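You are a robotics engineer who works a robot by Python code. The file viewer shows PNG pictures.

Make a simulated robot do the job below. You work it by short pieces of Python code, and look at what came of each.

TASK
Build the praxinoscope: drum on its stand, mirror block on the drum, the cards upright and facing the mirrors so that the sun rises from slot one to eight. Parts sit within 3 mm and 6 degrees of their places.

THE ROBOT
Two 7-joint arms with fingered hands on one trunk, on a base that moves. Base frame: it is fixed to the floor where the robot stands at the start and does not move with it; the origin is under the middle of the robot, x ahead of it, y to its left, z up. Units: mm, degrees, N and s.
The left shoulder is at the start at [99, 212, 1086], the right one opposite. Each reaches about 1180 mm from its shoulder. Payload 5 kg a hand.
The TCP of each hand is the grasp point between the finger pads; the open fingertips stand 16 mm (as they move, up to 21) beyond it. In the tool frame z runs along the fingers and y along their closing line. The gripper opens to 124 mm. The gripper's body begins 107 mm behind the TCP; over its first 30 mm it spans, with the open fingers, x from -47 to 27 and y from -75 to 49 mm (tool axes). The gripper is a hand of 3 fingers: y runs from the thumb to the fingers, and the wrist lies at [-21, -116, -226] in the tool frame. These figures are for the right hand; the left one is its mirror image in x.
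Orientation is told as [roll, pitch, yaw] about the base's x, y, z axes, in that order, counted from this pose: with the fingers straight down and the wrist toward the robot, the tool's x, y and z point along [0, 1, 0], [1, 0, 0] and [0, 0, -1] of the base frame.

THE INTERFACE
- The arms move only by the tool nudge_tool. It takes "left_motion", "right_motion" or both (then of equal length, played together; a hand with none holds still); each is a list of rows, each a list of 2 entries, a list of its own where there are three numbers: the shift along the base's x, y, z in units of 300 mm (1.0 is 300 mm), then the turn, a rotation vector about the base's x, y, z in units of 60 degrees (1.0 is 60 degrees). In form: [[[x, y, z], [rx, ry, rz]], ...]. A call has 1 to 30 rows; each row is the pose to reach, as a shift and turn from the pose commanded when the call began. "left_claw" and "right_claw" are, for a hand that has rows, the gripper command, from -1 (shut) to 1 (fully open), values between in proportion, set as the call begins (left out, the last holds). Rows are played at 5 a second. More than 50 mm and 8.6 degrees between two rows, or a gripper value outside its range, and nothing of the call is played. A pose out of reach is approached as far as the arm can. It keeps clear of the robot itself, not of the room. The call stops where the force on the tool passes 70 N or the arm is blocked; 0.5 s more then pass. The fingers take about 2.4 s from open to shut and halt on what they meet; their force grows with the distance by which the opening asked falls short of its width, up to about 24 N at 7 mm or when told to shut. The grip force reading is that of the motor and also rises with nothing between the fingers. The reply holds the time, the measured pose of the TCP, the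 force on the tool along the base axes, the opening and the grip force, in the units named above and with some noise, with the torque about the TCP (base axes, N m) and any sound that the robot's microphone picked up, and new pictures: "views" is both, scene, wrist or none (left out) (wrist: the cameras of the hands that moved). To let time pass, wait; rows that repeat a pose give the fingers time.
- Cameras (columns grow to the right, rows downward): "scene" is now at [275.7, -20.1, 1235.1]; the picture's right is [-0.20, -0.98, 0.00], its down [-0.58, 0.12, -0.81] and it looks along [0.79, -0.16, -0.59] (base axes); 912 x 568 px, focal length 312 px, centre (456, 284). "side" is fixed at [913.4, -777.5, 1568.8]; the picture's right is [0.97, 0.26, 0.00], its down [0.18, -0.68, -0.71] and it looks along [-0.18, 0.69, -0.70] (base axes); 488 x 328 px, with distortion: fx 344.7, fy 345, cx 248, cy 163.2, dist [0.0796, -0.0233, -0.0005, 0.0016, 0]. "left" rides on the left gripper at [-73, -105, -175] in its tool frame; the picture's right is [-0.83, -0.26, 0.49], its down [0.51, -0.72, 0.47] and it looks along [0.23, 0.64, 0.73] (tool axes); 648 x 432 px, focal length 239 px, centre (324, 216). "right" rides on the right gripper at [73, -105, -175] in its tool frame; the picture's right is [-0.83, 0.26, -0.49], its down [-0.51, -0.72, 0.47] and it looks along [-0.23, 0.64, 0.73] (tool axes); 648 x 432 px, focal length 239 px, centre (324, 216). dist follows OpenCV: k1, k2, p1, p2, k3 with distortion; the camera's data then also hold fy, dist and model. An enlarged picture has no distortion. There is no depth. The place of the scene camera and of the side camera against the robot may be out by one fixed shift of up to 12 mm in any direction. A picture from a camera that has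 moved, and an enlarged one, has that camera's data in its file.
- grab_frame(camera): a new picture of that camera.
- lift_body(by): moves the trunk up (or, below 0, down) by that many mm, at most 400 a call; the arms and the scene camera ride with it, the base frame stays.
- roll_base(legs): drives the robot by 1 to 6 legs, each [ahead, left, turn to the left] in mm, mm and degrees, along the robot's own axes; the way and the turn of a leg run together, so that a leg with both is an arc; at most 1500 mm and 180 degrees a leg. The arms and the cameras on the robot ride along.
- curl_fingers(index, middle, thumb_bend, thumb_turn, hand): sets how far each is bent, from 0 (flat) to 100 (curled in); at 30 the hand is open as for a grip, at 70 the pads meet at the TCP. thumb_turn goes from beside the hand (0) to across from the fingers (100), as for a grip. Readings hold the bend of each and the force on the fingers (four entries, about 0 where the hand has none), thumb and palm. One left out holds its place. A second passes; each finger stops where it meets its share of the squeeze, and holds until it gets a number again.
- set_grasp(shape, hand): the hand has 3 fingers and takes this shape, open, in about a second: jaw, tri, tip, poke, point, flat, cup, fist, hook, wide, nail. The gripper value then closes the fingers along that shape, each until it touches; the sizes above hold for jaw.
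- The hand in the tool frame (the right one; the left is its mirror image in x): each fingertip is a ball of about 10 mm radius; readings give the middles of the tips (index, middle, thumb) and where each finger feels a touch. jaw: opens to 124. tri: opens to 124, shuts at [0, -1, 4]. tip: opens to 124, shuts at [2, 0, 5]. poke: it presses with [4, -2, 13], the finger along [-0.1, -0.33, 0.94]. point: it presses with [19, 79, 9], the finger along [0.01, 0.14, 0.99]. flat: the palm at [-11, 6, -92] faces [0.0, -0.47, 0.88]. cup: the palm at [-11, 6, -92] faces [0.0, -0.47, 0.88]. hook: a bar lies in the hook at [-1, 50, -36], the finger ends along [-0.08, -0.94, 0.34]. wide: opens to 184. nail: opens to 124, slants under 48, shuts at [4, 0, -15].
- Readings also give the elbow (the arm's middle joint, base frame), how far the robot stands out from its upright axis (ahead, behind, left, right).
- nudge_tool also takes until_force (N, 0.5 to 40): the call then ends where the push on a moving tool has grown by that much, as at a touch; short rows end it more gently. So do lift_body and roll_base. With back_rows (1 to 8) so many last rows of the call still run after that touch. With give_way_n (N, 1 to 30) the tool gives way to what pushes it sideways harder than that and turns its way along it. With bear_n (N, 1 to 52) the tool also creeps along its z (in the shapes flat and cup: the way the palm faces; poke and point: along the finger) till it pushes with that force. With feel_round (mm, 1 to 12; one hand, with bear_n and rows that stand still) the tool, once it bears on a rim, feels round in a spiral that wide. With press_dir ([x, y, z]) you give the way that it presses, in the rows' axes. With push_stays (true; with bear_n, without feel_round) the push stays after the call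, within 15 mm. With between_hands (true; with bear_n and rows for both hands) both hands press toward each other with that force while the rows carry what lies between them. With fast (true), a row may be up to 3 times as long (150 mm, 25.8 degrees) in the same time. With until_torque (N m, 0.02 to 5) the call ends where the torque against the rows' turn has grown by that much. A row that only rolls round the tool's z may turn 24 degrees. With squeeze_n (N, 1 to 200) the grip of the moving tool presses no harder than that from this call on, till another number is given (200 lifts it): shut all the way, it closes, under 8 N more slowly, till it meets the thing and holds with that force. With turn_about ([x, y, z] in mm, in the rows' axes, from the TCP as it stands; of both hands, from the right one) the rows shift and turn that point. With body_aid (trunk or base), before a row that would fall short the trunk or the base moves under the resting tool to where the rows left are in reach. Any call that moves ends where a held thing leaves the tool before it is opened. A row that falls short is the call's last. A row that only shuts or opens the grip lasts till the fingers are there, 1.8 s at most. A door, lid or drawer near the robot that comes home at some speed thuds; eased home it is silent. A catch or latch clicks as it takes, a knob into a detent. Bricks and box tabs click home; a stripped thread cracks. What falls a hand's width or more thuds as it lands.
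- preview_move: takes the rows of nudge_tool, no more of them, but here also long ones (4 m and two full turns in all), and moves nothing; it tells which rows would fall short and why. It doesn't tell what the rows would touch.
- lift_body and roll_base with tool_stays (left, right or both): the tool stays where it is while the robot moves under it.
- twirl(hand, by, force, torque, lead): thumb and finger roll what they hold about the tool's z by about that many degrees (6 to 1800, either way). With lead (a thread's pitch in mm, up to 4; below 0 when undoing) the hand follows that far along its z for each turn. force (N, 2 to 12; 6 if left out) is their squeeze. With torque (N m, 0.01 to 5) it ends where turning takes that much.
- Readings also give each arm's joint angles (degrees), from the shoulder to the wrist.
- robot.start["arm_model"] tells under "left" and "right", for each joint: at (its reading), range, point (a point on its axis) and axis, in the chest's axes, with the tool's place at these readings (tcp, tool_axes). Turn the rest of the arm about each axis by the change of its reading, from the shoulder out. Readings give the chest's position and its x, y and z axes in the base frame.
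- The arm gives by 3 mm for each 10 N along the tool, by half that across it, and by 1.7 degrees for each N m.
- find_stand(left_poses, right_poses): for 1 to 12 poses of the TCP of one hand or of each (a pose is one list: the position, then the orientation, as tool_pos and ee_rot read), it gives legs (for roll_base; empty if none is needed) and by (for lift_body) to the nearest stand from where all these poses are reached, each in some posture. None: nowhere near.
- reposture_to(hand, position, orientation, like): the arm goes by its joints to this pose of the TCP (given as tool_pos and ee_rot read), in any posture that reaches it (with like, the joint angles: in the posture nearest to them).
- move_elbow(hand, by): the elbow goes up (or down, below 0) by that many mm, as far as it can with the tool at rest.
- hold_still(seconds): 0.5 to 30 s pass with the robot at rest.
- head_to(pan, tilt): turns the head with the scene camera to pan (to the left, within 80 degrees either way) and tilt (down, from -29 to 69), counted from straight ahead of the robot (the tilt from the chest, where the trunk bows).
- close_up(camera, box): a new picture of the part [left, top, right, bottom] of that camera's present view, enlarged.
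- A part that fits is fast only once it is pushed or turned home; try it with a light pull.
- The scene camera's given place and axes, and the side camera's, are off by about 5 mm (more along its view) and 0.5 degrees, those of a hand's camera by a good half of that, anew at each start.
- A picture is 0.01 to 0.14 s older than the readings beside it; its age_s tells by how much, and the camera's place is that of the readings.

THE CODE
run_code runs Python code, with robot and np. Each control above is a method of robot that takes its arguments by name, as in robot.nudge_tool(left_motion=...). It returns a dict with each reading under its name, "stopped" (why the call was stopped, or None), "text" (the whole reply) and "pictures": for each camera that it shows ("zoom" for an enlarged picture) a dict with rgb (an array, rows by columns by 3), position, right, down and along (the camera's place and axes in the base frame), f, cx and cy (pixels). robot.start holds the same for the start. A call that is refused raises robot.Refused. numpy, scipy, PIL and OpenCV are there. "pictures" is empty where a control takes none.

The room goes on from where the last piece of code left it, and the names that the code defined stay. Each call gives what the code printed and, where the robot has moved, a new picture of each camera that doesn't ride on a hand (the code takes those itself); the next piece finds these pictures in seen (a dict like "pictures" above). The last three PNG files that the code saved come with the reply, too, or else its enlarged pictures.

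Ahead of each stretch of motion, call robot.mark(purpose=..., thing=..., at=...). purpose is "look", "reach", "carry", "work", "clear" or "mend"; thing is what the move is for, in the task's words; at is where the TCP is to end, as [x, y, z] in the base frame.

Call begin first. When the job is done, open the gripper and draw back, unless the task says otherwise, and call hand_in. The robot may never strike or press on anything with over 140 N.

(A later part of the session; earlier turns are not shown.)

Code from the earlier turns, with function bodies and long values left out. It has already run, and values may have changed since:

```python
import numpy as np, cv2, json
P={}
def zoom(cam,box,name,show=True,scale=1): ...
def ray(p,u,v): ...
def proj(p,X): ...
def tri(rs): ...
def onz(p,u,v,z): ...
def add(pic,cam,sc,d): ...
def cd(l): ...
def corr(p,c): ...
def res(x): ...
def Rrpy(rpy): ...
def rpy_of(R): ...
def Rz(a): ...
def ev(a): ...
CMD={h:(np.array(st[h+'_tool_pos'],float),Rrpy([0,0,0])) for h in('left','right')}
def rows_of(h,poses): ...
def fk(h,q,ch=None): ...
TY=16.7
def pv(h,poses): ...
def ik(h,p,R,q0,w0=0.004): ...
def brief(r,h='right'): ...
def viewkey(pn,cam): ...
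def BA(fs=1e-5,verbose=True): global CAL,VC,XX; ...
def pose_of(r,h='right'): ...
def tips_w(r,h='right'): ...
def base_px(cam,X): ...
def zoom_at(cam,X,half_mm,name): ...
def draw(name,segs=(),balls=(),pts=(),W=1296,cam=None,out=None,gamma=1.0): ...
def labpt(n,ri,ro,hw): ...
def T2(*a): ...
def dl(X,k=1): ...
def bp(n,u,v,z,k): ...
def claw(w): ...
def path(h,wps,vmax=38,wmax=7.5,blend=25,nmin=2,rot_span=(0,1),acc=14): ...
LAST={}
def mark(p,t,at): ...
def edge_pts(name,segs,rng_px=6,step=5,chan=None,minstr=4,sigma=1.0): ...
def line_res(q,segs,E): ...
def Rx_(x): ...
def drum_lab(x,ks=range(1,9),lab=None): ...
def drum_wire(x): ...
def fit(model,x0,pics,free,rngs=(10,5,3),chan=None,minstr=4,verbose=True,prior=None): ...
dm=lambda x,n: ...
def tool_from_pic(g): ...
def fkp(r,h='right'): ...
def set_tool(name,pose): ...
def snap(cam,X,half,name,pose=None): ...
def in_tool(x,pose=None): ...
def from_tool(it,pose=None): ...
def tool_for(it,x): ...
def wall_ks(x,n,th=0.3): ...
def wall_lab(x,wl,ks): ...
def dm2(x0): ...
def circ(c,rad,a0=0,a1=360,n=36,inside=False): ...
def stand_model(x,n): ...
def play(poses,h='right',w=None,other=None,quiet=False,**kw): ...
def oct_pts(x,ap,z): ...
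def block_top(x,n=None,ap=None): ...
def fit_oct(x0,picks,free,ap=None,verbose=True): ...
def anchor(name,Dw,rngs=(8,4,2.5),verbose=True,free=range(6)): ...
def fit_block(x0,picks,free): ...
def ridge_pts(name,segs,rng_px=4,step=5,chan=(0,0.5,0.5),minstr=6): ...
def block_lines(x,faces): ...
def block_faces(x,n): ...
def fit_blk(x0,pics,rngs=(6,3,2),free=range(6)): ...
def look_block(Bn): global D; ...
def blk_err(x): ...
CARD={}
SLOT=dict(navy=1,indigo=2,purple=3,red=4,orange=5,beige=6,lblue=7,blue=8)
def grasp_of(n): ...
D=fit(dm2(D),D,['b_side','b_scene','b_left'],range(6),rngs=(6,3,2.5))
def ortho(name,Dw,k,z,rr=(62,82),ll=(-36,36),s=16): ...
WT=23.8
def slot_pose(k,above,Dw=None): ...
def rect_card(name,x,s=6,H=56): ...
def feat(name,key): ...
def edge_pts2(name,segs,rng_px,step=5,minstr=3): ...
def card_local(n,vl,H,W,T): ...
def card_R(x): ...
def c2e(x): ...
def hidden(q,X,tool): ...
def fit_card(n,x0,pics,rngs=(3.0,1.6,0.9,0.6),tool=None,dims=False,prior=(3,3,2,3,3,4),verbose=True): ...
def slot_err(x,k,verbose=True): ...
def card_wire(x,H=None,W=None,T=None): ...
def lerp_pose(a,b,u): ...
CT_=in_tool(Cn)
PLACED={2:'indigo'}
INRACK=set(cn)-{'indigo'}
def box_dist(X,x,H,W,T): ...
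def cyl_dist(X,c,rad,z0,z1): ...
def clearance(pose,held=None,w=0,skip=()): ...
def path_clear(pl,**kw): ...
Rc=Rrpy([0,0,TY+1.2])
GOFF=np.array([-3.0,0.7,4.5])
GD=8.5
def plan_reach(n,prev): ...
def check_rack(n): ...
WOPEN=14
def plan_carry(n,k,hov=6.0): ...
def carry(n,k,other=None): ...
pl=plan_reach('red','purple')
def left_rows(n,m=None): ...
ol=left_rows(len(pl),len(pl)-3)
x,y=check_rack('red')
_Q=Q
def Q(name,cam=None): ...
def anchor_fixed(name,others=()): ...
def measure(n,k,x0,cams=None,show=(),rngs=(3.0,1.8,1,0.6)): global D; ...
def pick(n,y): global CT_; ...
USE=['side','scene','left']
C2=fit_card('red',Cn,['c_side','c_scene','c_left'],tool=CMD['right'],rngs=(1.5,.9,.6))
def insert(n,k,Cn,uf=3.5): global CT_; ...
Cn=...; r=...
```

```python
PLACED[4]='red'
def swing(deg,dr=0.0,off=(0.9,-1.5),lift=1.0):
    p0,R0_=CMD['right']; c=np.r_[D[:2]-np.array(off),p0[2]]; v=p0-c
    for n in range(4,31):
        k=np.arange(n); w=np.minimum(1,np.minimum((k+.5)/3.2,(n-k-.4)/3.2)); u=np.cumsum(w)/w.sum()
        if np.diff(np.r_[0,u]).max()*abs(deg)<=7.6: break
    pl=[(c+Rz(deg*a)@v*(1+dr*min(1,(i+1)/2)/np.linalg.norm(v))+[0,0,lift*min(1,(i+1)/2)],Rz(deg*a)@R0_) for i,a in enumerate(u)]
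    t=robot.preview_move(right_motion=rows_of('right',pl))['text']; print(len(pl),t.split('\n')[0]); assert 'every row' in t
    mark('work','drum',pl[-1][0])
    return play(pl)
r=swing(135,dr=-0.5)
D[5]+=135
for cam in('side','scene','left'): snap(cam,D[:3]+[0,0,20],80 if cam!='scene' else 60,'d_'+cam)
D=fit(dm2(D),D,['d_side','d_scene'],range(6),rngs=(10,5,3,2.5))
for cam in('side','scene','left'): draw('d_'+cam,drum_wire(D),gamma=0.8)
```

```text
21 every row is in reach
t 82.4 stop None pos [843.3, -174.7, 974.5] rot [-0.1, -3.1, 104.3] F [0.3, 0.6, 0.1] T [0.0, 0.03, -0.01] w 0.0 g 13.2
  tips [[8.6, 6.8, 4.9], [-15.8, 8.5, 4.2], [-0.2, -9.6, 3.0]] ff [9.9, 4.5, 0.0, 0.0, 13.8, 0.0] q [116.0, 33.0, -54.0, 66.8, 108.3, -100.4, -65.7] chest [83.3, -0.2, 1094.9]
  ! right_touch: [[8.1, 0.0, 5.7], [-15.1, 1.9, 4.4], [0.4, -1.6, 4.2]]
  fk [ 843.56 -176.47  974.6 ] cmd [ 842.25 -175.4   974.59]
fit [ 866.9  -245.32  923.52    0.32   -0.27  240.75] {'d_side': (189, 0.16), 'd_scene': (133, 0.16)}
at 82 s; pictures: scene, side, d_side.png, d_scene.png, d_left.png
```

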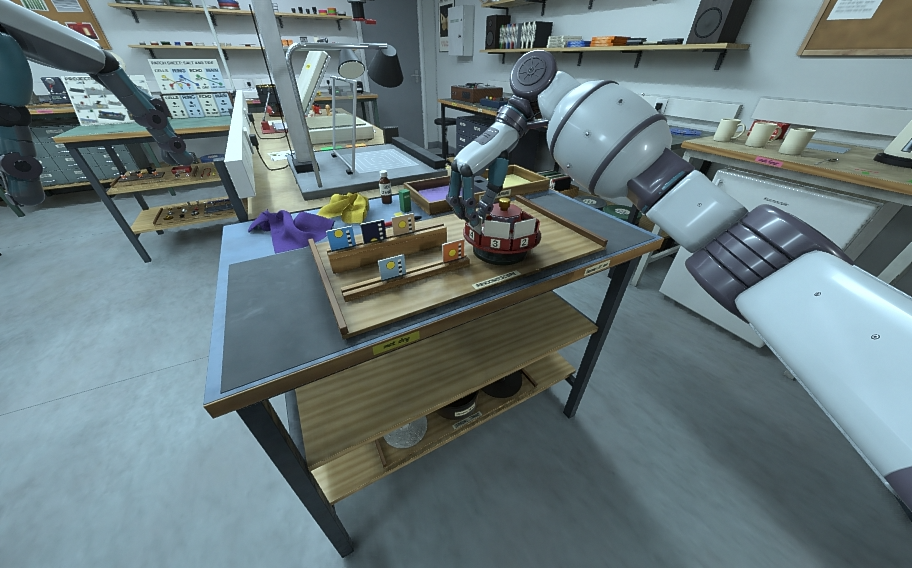

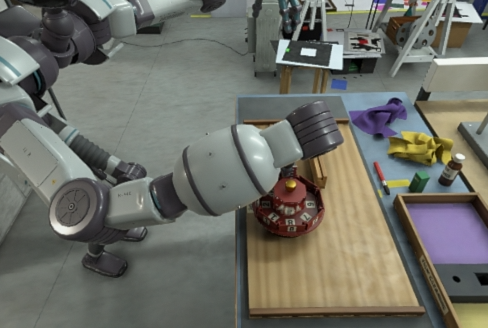

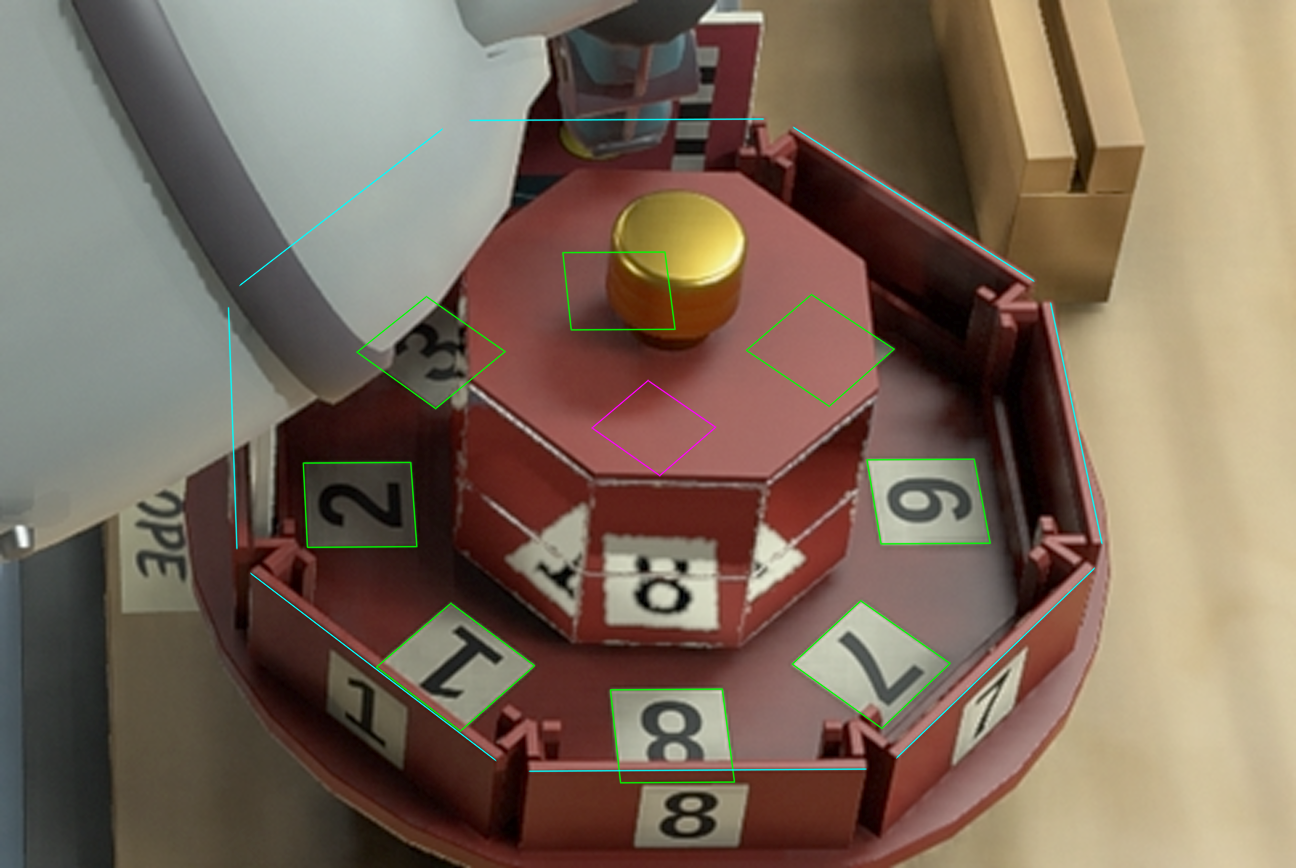

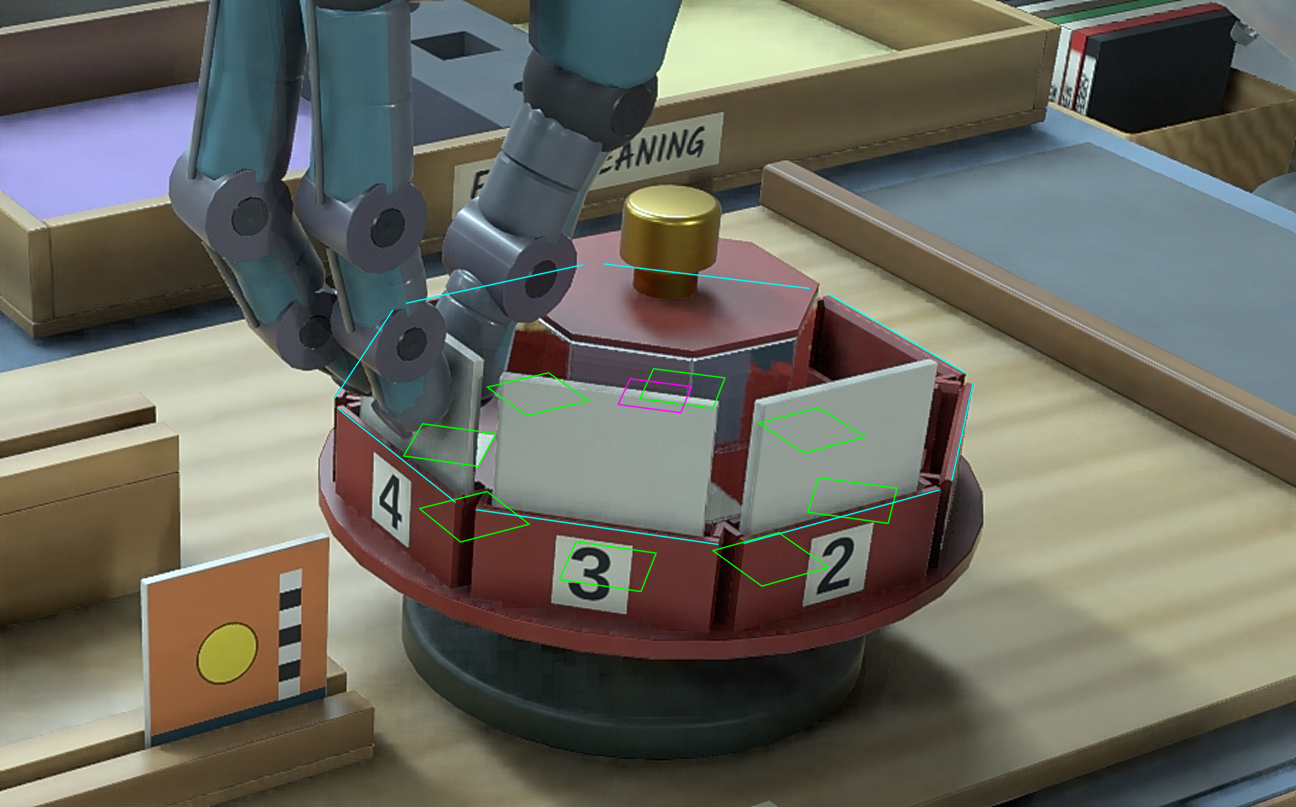

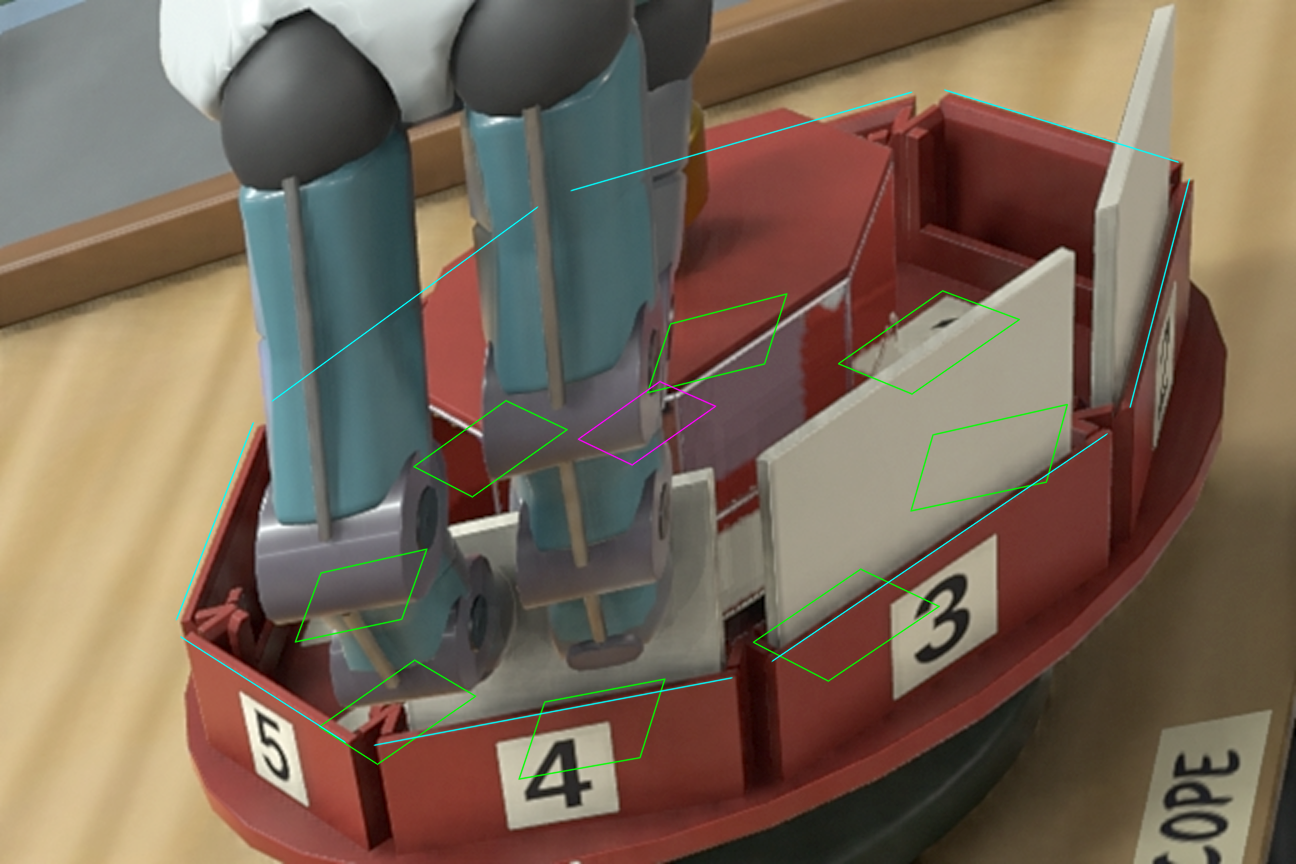

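```python
def plan_reach(n,prev):
    G=grasp_of(n); p0,R0_=CMD['right']; hov=G+[0,0,27]; cands=[]
    for zt in np.arange(p0[2]+33,p0[2]+75,6):
        for frac in(0.5,0.3,0.0):
            for rend in(0.96,0.8):
                mid=np.r_[hov[:2]+(p0[:2]-hov[:2])*frac,zt]; wps=[np.r_[p0[:2],zt],mid]
                if frac>0 and zt-hov[2]>25: wps.append(hov+[0,0,min(18,zt-hov[2])])
                L=np.linalg.norm(hov-p0)+40
                try: pl=path('right',wps+[hov,Rc],vmax=34,blend=[zt-p0[2]-20,45,16],acc=12,rot_span=(26/L,rend))
                except ValueError: continue
                c=path_clear(pl,w=WOPEN,skip=(prev,))
                low=[o for o,(p,R),(pp,_) in zip(c,pl,[CMD['right']]+pl) if pp[2]>p0[2]+22 or np.linalg.norm(pp[:2]-p0[:2])>10]
                if min(low)[0]<6 or min(c)[0]<c[0][0]-.7: continue
                own=path_clear(pl,w=WOPEN); far=[o for o,(p,R) in zip(own,pl) if np.linalg.norm(p[:2]-p0[:2])>3]
                if min(far)[0]>4: cands.append((len(pl)+zt/100,zt,pl,min(low),min(far)))
        if cands: break
    _,zt,pl,a,b=min(cands,key=lambda c:c[0]); print('reach',n,'zt',round(zt),len(pl),'rows; clear',a,b); return pl
def next_card(n,prev):
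    pl=plan_reach(n,prev); t=robot.preview_move(right_motion=rows_of('right',pl))['text']; assert 'every row' in t,t
    mark('clear',f'card in slot {SLOT[prev]}',CMD['right'][0]+[0,0,30])
    r=play([CMD['right']],w=WOPEN,quiet=True)
    mark('reach',f'card for slot {SLOT[n]}',grasp_of(n))
    r=play(pl); assert not r['stopped']
    return check_rack(n)
x,y=next_card('orange','red')
for cam in('side','scene'): snap(cam,D[:3]+[0,0,20],80 if cam!='scene' else 60,'d_'+cam)
D=fit(dm2(D),D,['d_side','d_scene'],range(6),rngs=(10,5,3,2.5),prior=[2,2,.5,.3,.3,5])
draw('d_side',drum_wire(D),gamma=0.8)
```

```text
reach orange zt 1008 20 rows; clear (np.float64(13.039649997328212), 'orange') (np.float64(8.82259025799738), 'red')
t 88.0 stop None pos [825.3, -123.7, 954.8] rot [0.2, 0.0, 18.1] F [-0.4, -0.6, 0.6] T [0.0, 0.0, -0.04] w 15.1 g 0.0
  tips [[8.0, 17.4, 4.9], [-14.8, 17.4, 5.5], [0.3, -17.7, 3.7]] ff [0.0, 0.0, 0.0, 0.0, 0.1, 0.1] q [116.1, 42.8, -64.4, 102.6, 63.8, -80.3, 37.4] chest [83.7, -0.7, 1094.5]
  fk [ 826.83 -124.94  953.63] cmd [ 825.12 -124.41  954.98]
card [ 826.87 -127.53  932.1    -0.18    0.03   16.65] dims  {'c_scene': (121, 0.19), 'c_side': (25, 0.65)}
card [ 826.47 -126.63  932.1    -0.18    0.3    16.63] dims  {'c_right': (89, 0.49)}
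moved in rack [ 0.01 -0.51  0.12]  seen from the hand [-0.12  0.98  0.01]
fit [ 866.93 -245.32  923.58    0.36   -0.26  240.8 ] {'d_side': (201, 0.13), 'd_scene': (133, 0.19)}
at 88 s; pictures: scene, side, c_right.png, d_side.png
```

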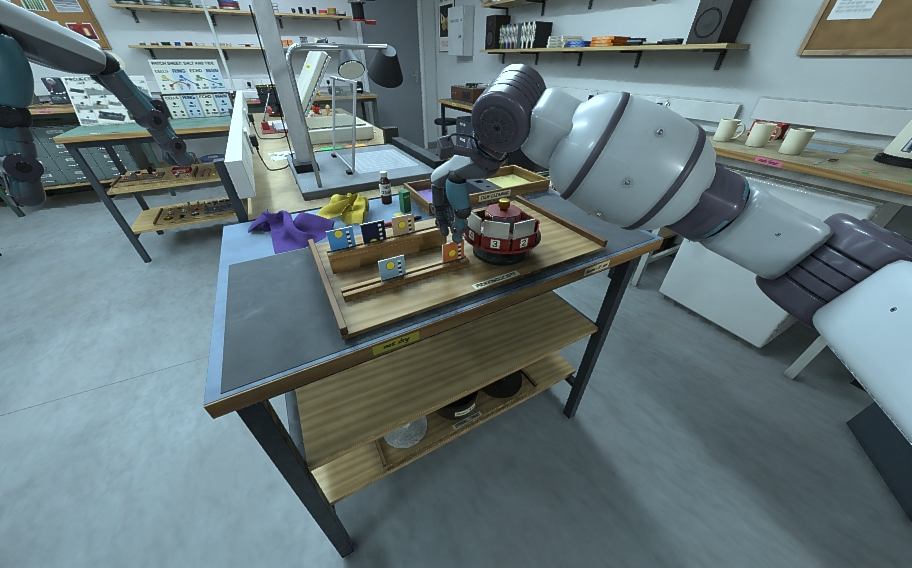

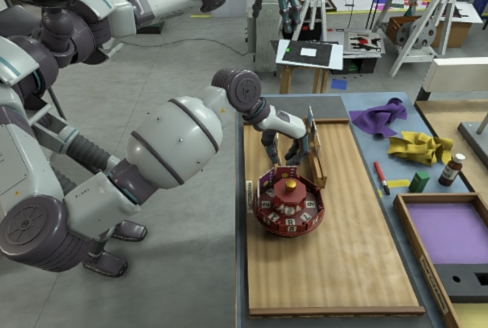

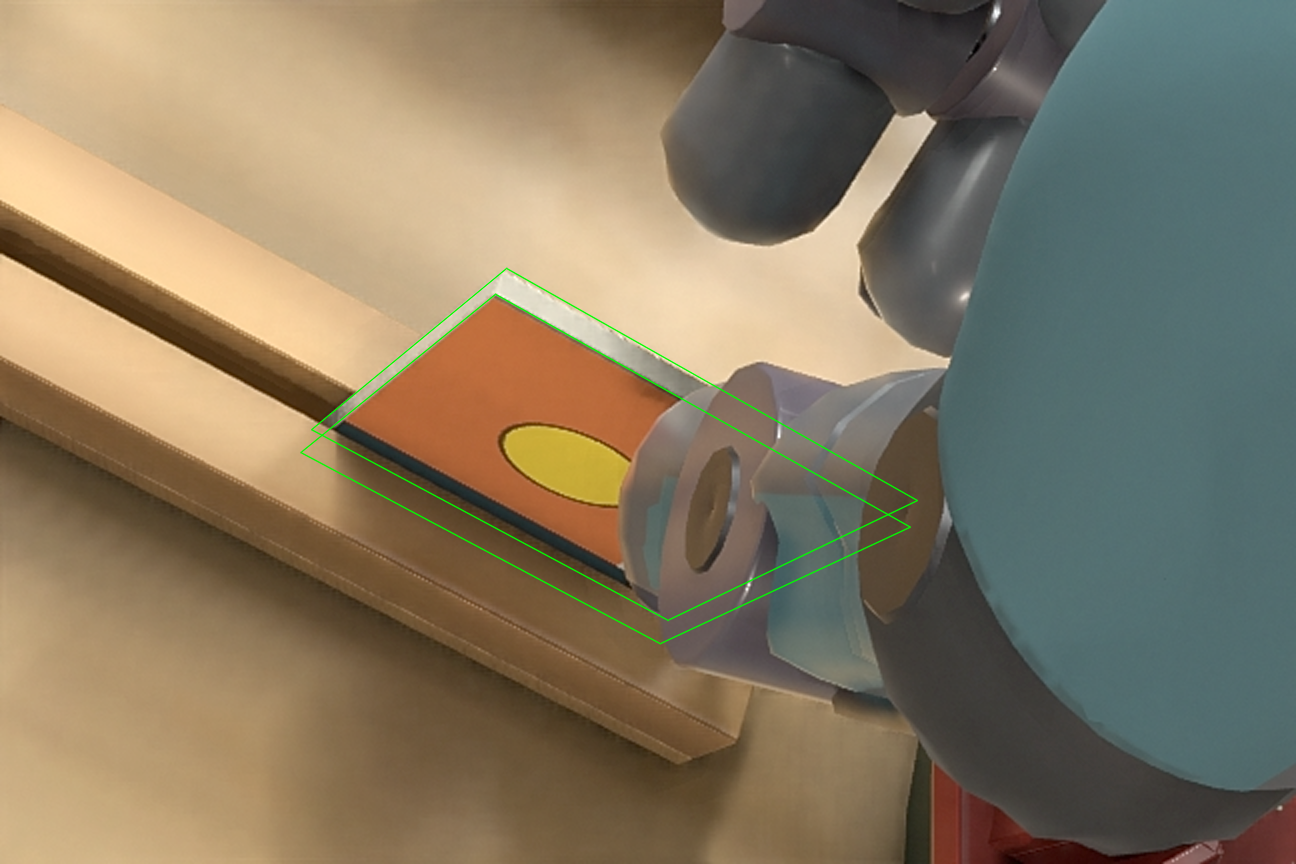

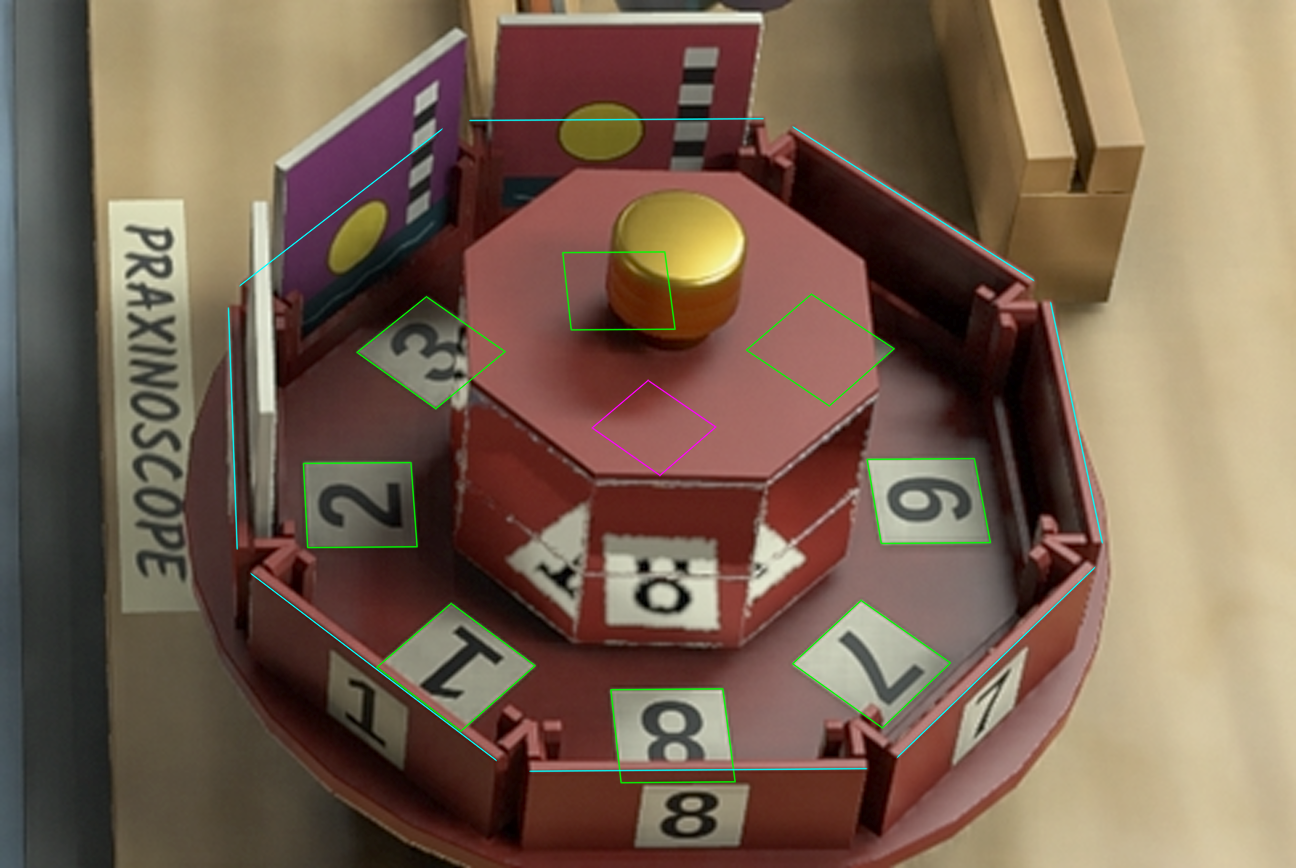

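```python
D[2]=923.35
def plan_carry(n,k,hov=6.0):
    p1,R1=tool_for(CT_,slot_pose(k,WT+hov)); p0=CMD['right'][0]; a=D[5]-(k-1)*45; cands=[]; z0=None
    for zt in np.arange(p1[2]+4,p1[2]+75,6):
        for out in(0,14,28):
            up=np.r_[p0[:2],zt]; over=np.r_[p1[:2],zt]; wps=[up]; bl=[min(70,zt-p0[2]-16)]
            if out:
                dirn=(p0-p1)*[1,1,0]; dirn/=np.linalg.norm(dirn); wps.append(over+ev(a)*out+dirn*25); bl.append(30)
                if zt-p1[2]>10: wps.append(over); bl.append(14)
            else: wps.append(over); bl.append(14)
            L=np.linalg.norm(over-up)+(zt-p0[2])+(zt-p1[2])
            try: pl=path('right',wps+[p1,R1],vmax=32,blend=bl,acc=11,rot_span=(22/L,1-(zt-p1[2]+2)/L*0.8))
            except ValueError: continue
            c=path_clear(pl,held=CT_)
            if all(v>=(6.5 if np.linalg.norm(p[:2]-p1[:2])>12 else 4.0) for (v,_),(p,R) in zip(c,pl)):
                length=np.linalg.norm(np.diff([p0]+[p for p,R in pl],axis=0),axis=1).sum(); cands.append((length+out*.7,zt,out,pl,min(c))); z0=z0 or zt
        if z0 and zt>z0+17: break
    _,zt,out,pl,c=min(cands,key=lambda c:c[0]); print('carry',n,'zt',round(zt),'out',out,len(pl),'rows; clear',c); return pl
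r=pick('orange',y)
r=carry('orange',5)
Cn=measure('orange',5,from_tool(CT_),show=['side','scene','left'])
```

```text
t 90.4 stop None pos [825.4, -124.9, 929.1] rot [0.1, 0.0, 18.2] F [0.2, 1.0, 0.3] T [0.0, 0.01, 0.02] w 0.9 g 13.9
  tips [[9.2, 9.0, 4.0], [-15.2, 7.8, 4.3], [0.3, -9.6, 3.1]] ff [5.6, 4.5, 0.0, 0.0, 10.0, 0.0] q [113.9, 43.2, -64.8, 103.3, 62.1, -78.7, 37.8] chest [83.8, -0.5, 1094.5]
  ! right_touch: [[8.7, 3.1, 3.8], [-15.1, 1.0, 5.4], [0.6, -1.6, 2.8]]
  fk [ 826.21 -124.45  927.01] cmd [ 824.88 -123.99  927.98]
carry orange zt 1014 out 14 10 rows; clear (np.float64(4.500000000000114), 'drum')
every row is in reach
t 92.8 stop None pos [900.3, -182.5, 1002.6] rot [-0.2, -2.2, 60.9] F [0.3, -0.4, 0.1] T [0.01, 0.04, -0.02] w 0.8 g 13.9
  tips [[7.9, 9.8, 3.9], [-14.2, 9.0, 5.3], [0.3, -9.6, 3.1]] ff [7.0, 4.8, 0.0, 0.1, 11.8, 0.0] q [117.8, 37.8, -56.4, 74.5, 93.1, -80.2, -27.2] chest [82.8, -0.5, 1096.1]
  ! right_touch: [[9.5, 2.1, 4.2], [-15.0, 0.3, 4.3], [-0.2, -2.5, 2.3]]
  fk [ 899.7  -182.79 1003.75] cmd [ 898.99 -181.84 1003.91]
fit [ 866.85 -245.16  923.35    0.16   -0.26  240.89] {'d_side': (193, 0.13), 'd_scene': (135, 0.15)}
fit [ 866.01 -244.91  923.35    0.16   -0.26  240.89] {'d_left': (157, 0.24)}
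card [ 902.29 -184.9  1008.01   -0.76    0.11   58.61] dims  {'c_side': (107, 0.32), 'c_scene': (79, 0.26), 'c_left': (45, 0.34)}
slot 5: bottom (radial,lateral,height) [-2.24 -2.38 28.67] corners radial -1.26 -3.22 top [-2.1  -1.64 84.66] roll,lean,yaw [-0.76  0.11 -2.27]
at 93 s; pictures: scene, side, c_side.png, c_scene.png, c_left.png
```

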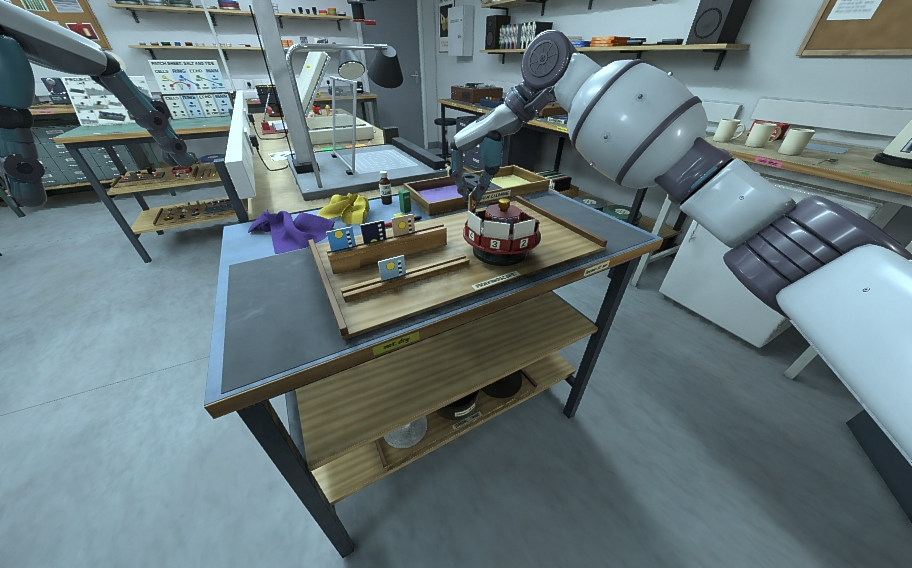

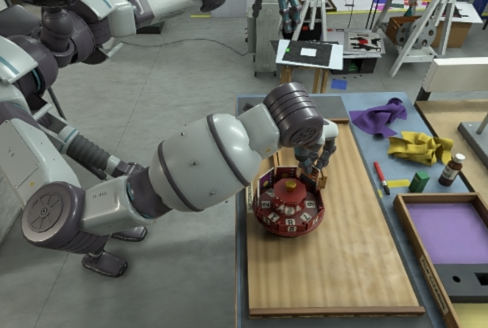

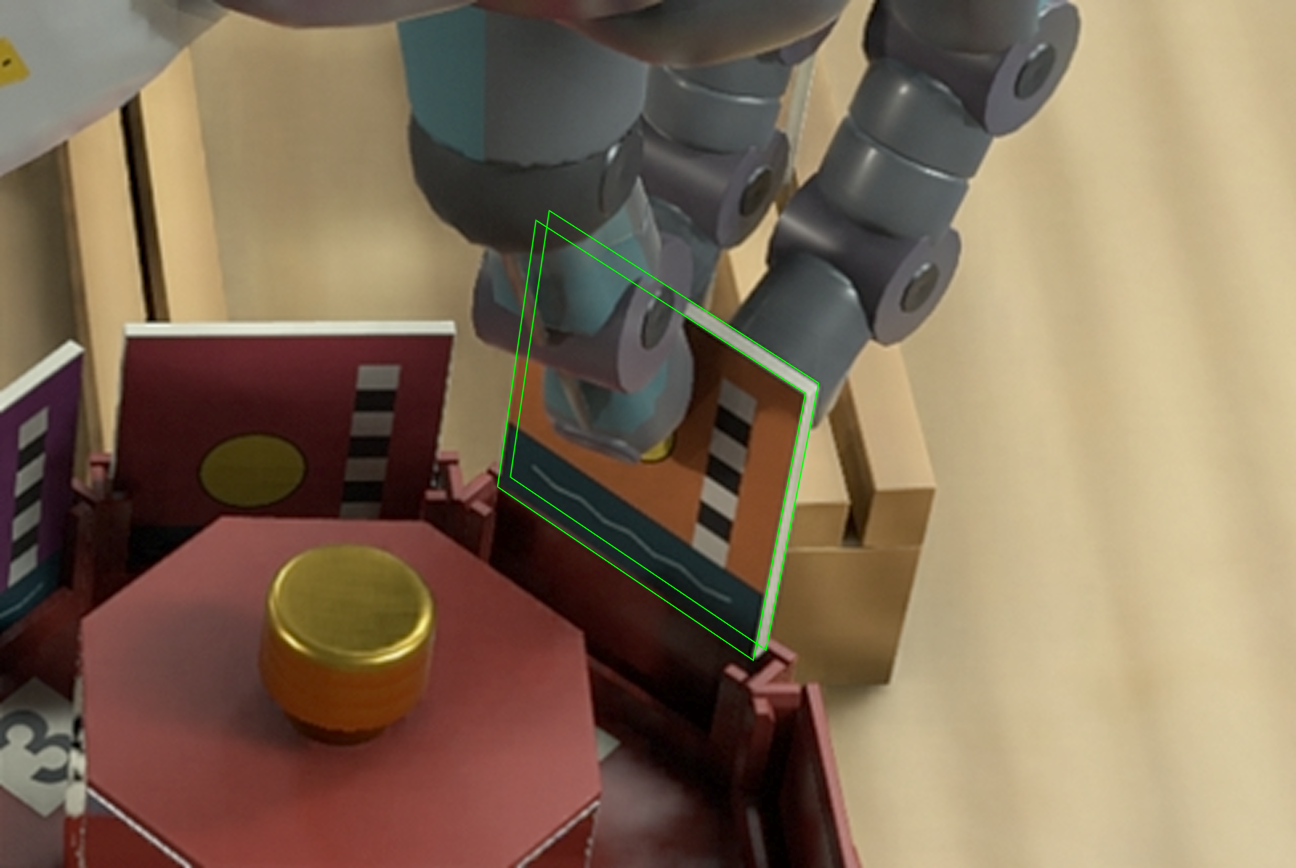

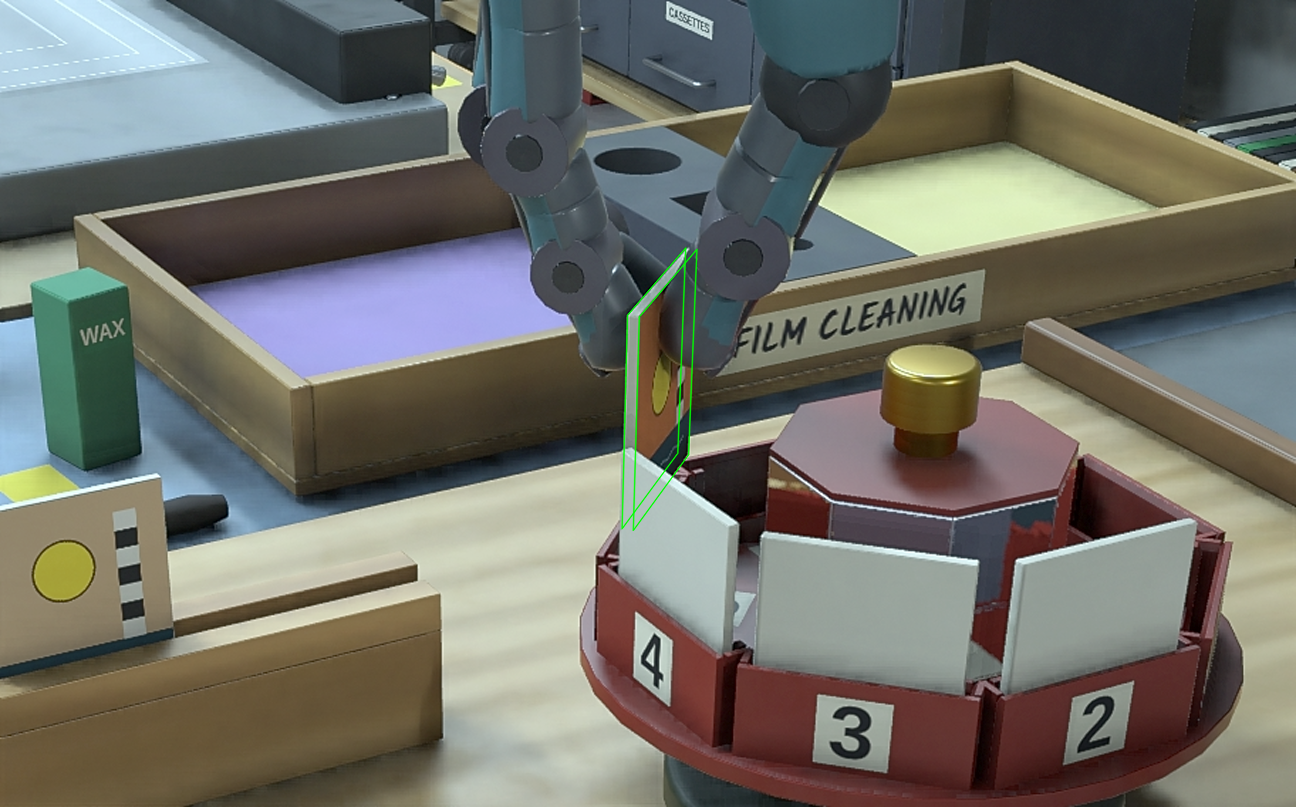

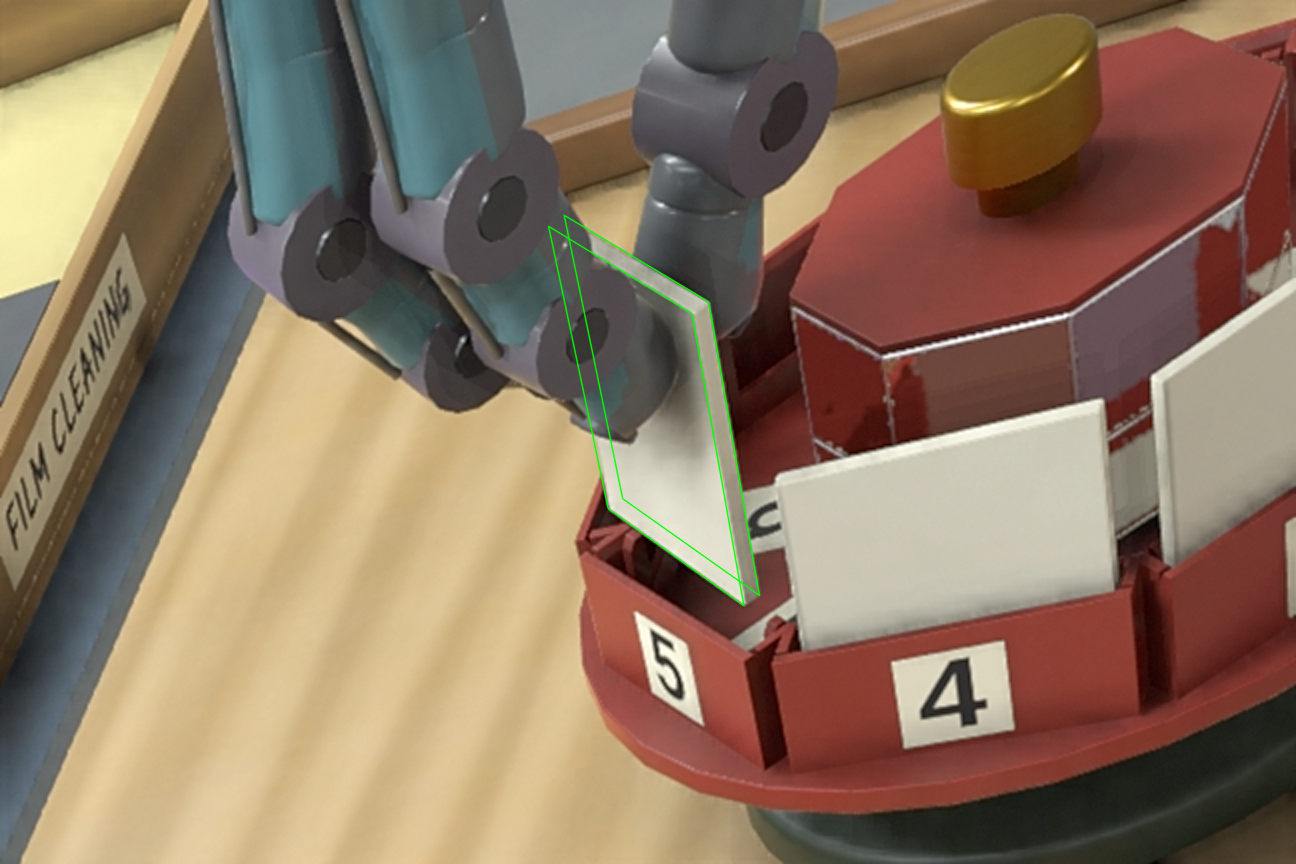

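```python
r=insert('orange',5,Cn)
Cn=measure('orange',5,from_tool(CT_),show=['side','left'])
```

```text
t 95.1 stop None pos [900.2, -178.4, 975.8] rot [0.6, -2.3, 63.4] F [-0.4, 0.6, -0.2] T [-0.02, -0.05, 0.01] w 0.8 g 14.5
  tips [[7.9, 9.8, 3.9], [-15.3, 8.2, 3.5], [0.3, -9.6, 3.1]] ff [7.0, 5.0, 0.0, 0.1, 11.8, 0.1] q [116.1, 37.8, -57.1, 74.0, 94.8, -79.2, -30.4] chest [84.1, -0.2, 1095.7]
  ! right_touch: [[9.1, 1.6, 3.8], [-14.4, 0.7, 4.2], [-0.3, -2.2, 3.5]]
  fk [ 900.13 -179.43  975.06] cmd [ 898.41 -179.3   975.01]
fit [ 866.84 -245.08  923.35    0.09   -0.25  241.24] {'d_side': (194, 0.13), 'd_scene': (124, 0.13)}
fit [ 866.05 -244.77  923.35    0.09   -0.25  241.24] {'d_left': (157, 0.22)}
card [ 901.46 -181.14  979.57    0.12   -0.14   61.24] dims  {'c_side': (78, 0.22), 'c_scene': (34, 0.27), 'c_left': (25, 0.28)}
slot 5: bottom (radial,lateral,height) [0.85 0.54 0.22] corners radial 0.85 0.85 top [ 0.71  0.42 56.22] roll,lean,yaw [ 0.12 -0.14  0.  ]
at 95 s; pictures: scene, side, c_side.png, c_left.png
```

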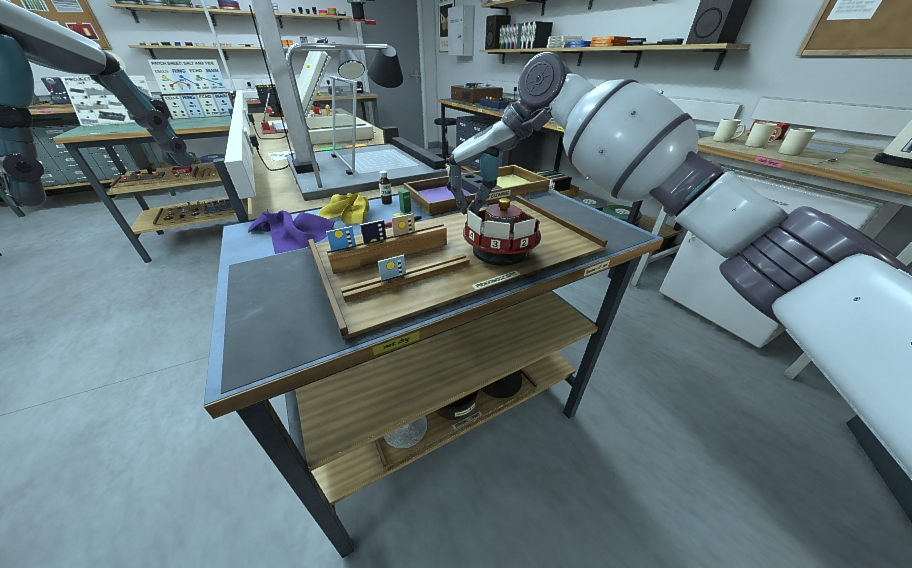

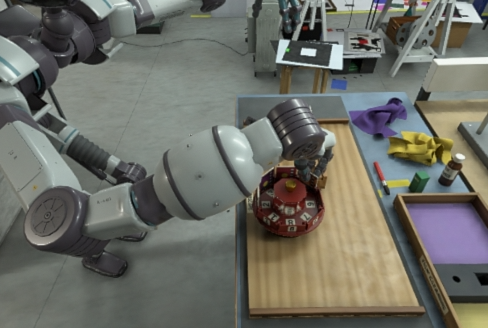

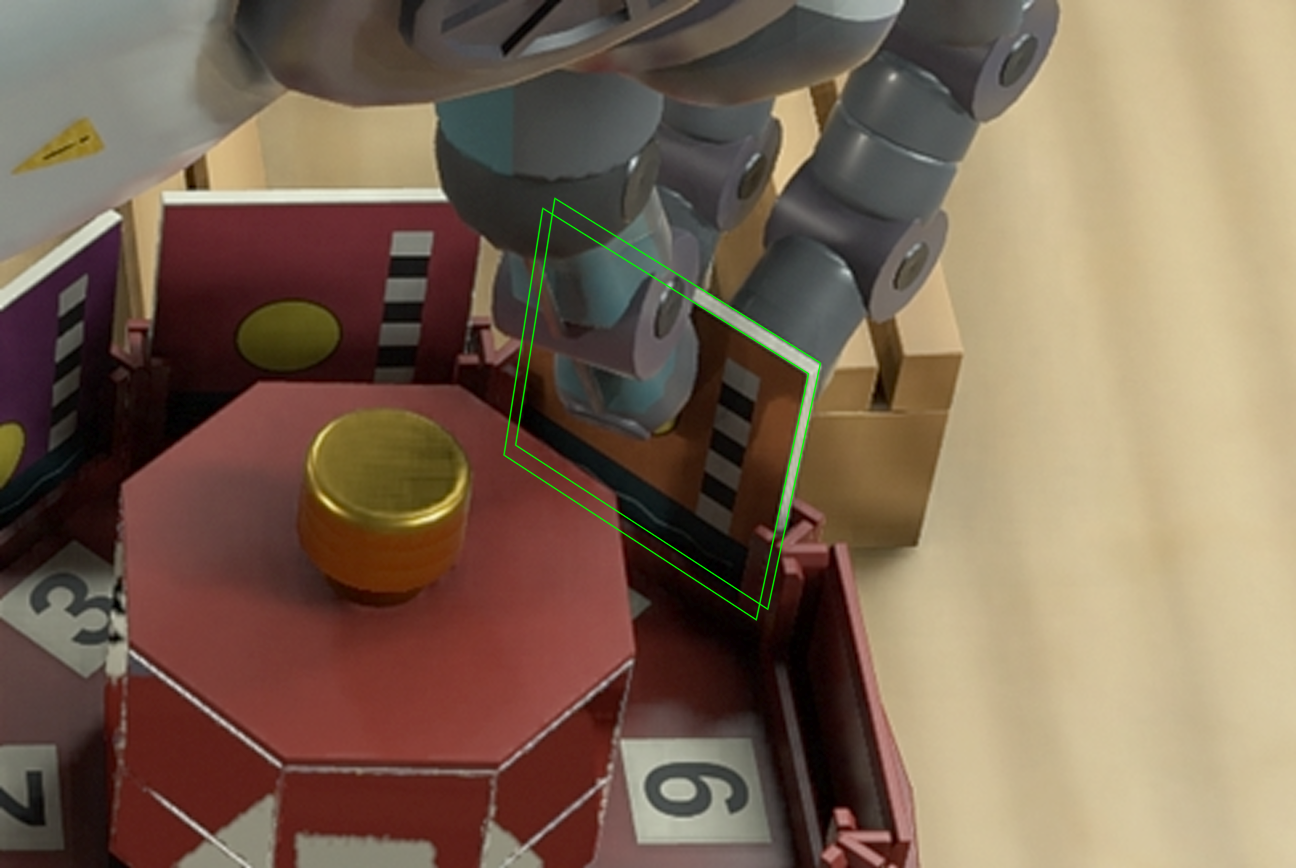

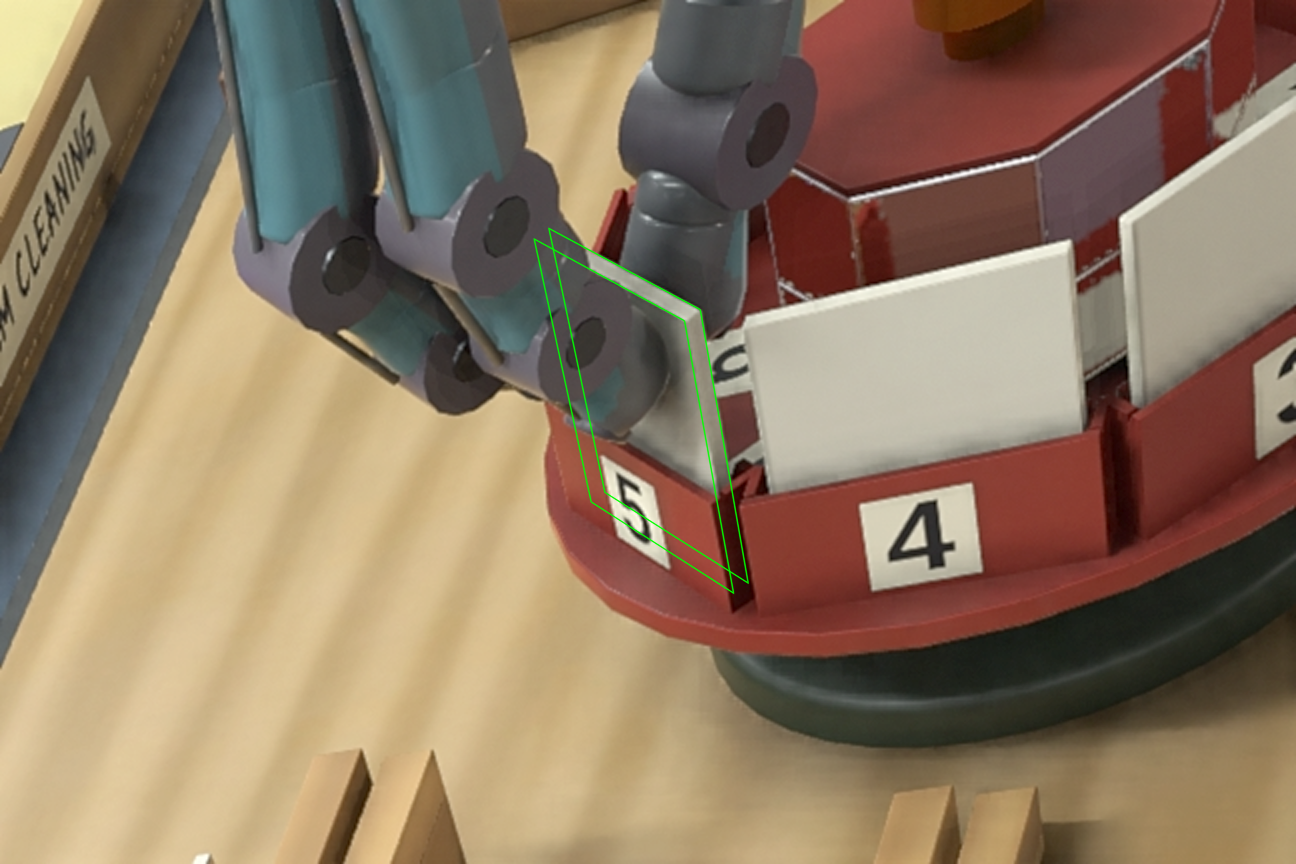

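```python
PLACED[5]='orange'
x,y=next_card('beige','orange')
assert np.abs(x[:3]-CARD['beige'][:3]).max()<1.5 and np.abs(y[:3]-x[:3]).max()<3
for cam in('side','scene'): snap(cam,D[:3]+[0,0,20],80 if cam!='scene' else 60,'d_'+cam)
D=fit(dm2(D),D,['d_side','d_scene'],[0,1,5],rngs=(8,4,2.5),prior=[1,1,5])
AOFF=np.array([0.8,-1.4,-0.5])
def carry(n,k):
    pl=plan_carry(n,k); m=len(pl)
    pl=[(p-AOFF*np.clip((i+1-m*.3)/(m*.5),0,1),R) for i,(p,R) in enumerate(pl)]
    t=robot.preview_move(right_motion=rows_of('right',pl))['text']; assert 'every row' in t,t
    mark('carry',f'card for slot {k}',tool_for(CT_,slot_pose(k,0))[0])
    r=play(pl); assert not r['stopped']; return r
def guess():
    g=from_tool(CT_); g[:3]+=AOFF; return g
r=pick('beige',y)
r=carry('beige',6)
Cn=measure('beige',6,guess(),show=['side','scene','left'])
```

```text
reach beige zt 1008 10 rows; clear (np.float64(13.039649997328208), 'beige') (np.float64(6.961658996652464), 'orange')
t 99.2 stop None pos [907.0, -31.2, 985.1] rot [0.1, 0.2, 17.8] F [1.0, -0.3, -0.7] T [0.0, 0.0, -0.01] w 15.0 g 0.0
  tips [[8.8, 16.0, 5.5], [-15.8, 15.7, 5.4], [0.0, -18.8, 2.9]] ff [0.0, 0.0, 0.0, 0.0, 0.1, 0.1] q [122.6, 28.3, -68.4, 85.0, 63.1, -79.4, 35.6] chest [83.7, -0.4, 1094.3]
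  fk [907.53 -31.1  984.77] cmd [906.71 -30.7  984.82]
card [908.26 -33.41 961.89   0.13   0.3   16.93] dims  {'c_scene': (112, 0.44), 'c_side': (78, 0.34)}
card [908.66 -33.21 961.88  -0.13   0.28  16.89] dims  {'c_right': (79, 0.28)}
moved in rack [-0.05 -0.06  0.07]  seen from the hand [ 0.44  0.07 -0.01]
fit [ 866.84 -245.03  923.35    0.09   -0.25  241.23] {'d_side': (201, 0.12), 'd_scene': (126, 0.11)}
t 101.9 stop None pos [907.2, -31.8, 957.1] rot [0.1, 0.2, 17.8] F [0.5, 0.7, 0.3] T [0.03, -0.01, 0.0] w 0.8 g 14.1
  tips [[8.1, 8.6, 4.2], [-14.9, 7.5, 4.9], [-0.5, -11.1, 3.0]] ff [7.3, 5.0, 0.0, 0.0, 11.9, 0.1] q [121.1, 29.0, -69.7, 85.8, 62.1, -77.3, 36.3] chest [83.7, -0.3, 1094.6]
  ! right_touch: [[8.2, 0.7, 3.8], [-15.3, -0.1, 4.9], [0.4, -2.9, 2.6]]
  fk [908.61 -32.24 957.41] cmd [907.07 -30.58 957.82]
carry beige zt 1008 out 14 10 rows; clear (np.float64(4.500000000000114), 'drum')
t 104.4 stop None pos [933.6, -220.4, 1004.0] rot [-0.4, -2.1, 16.8] F [-0.3, -0.7, -0.2] T [-0.02, 0.02, -0.02] w 0.4 g 14.1
  tips [[8.1, 8.6, 4.2], [-16.6, 6.6, 4.6], [-0.5, -11.1, 3.0]] ff [7.5, 4.5, 0.0, 0.0, 12.0, 0.0] q [121.7, 41.8, -64.7, 82.7, 69.0, -75.1, 21.0] chest [83.9, -0.3, 1094.2]
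  ! right_touch: [[8.1, 1.0, 3.6], [-15.0, 1.0, 3.8], [0.3, -2.4, 2.9]]
  fk [ 934.32 -220.34 1003.3 ] cmd [ 933.43 -220.9  1004.41]
fit [ 866.87 -245.11  923.35    0.21   -0.27  241.19] {'d_side': (194, 0.13), 'd_scene': (127, 0.11)}
fit [ 866.75 -244.53  923.35    0.21   -0.27  241.19] {'d_left': (151, 0.26)}
card [ 934.56 -223.29 1009.76   -0.27   -0.58   14.23] dims  {'c_side': (80, 0.32), 'c_scene': (91, 0.21), 'c_left': (87, 0.18)}
slot 6: bottom (radial,lateral,height) [-0.36  1.79 30.42] corners radial 0.49 -1.21 top [-0.91  2.08 86.41] roll,lean,yaw [-0.27 -0.58 -1.97]
at 104 s; pictures: scene, side, c_side.png, c_scene.png, c_left.png
```

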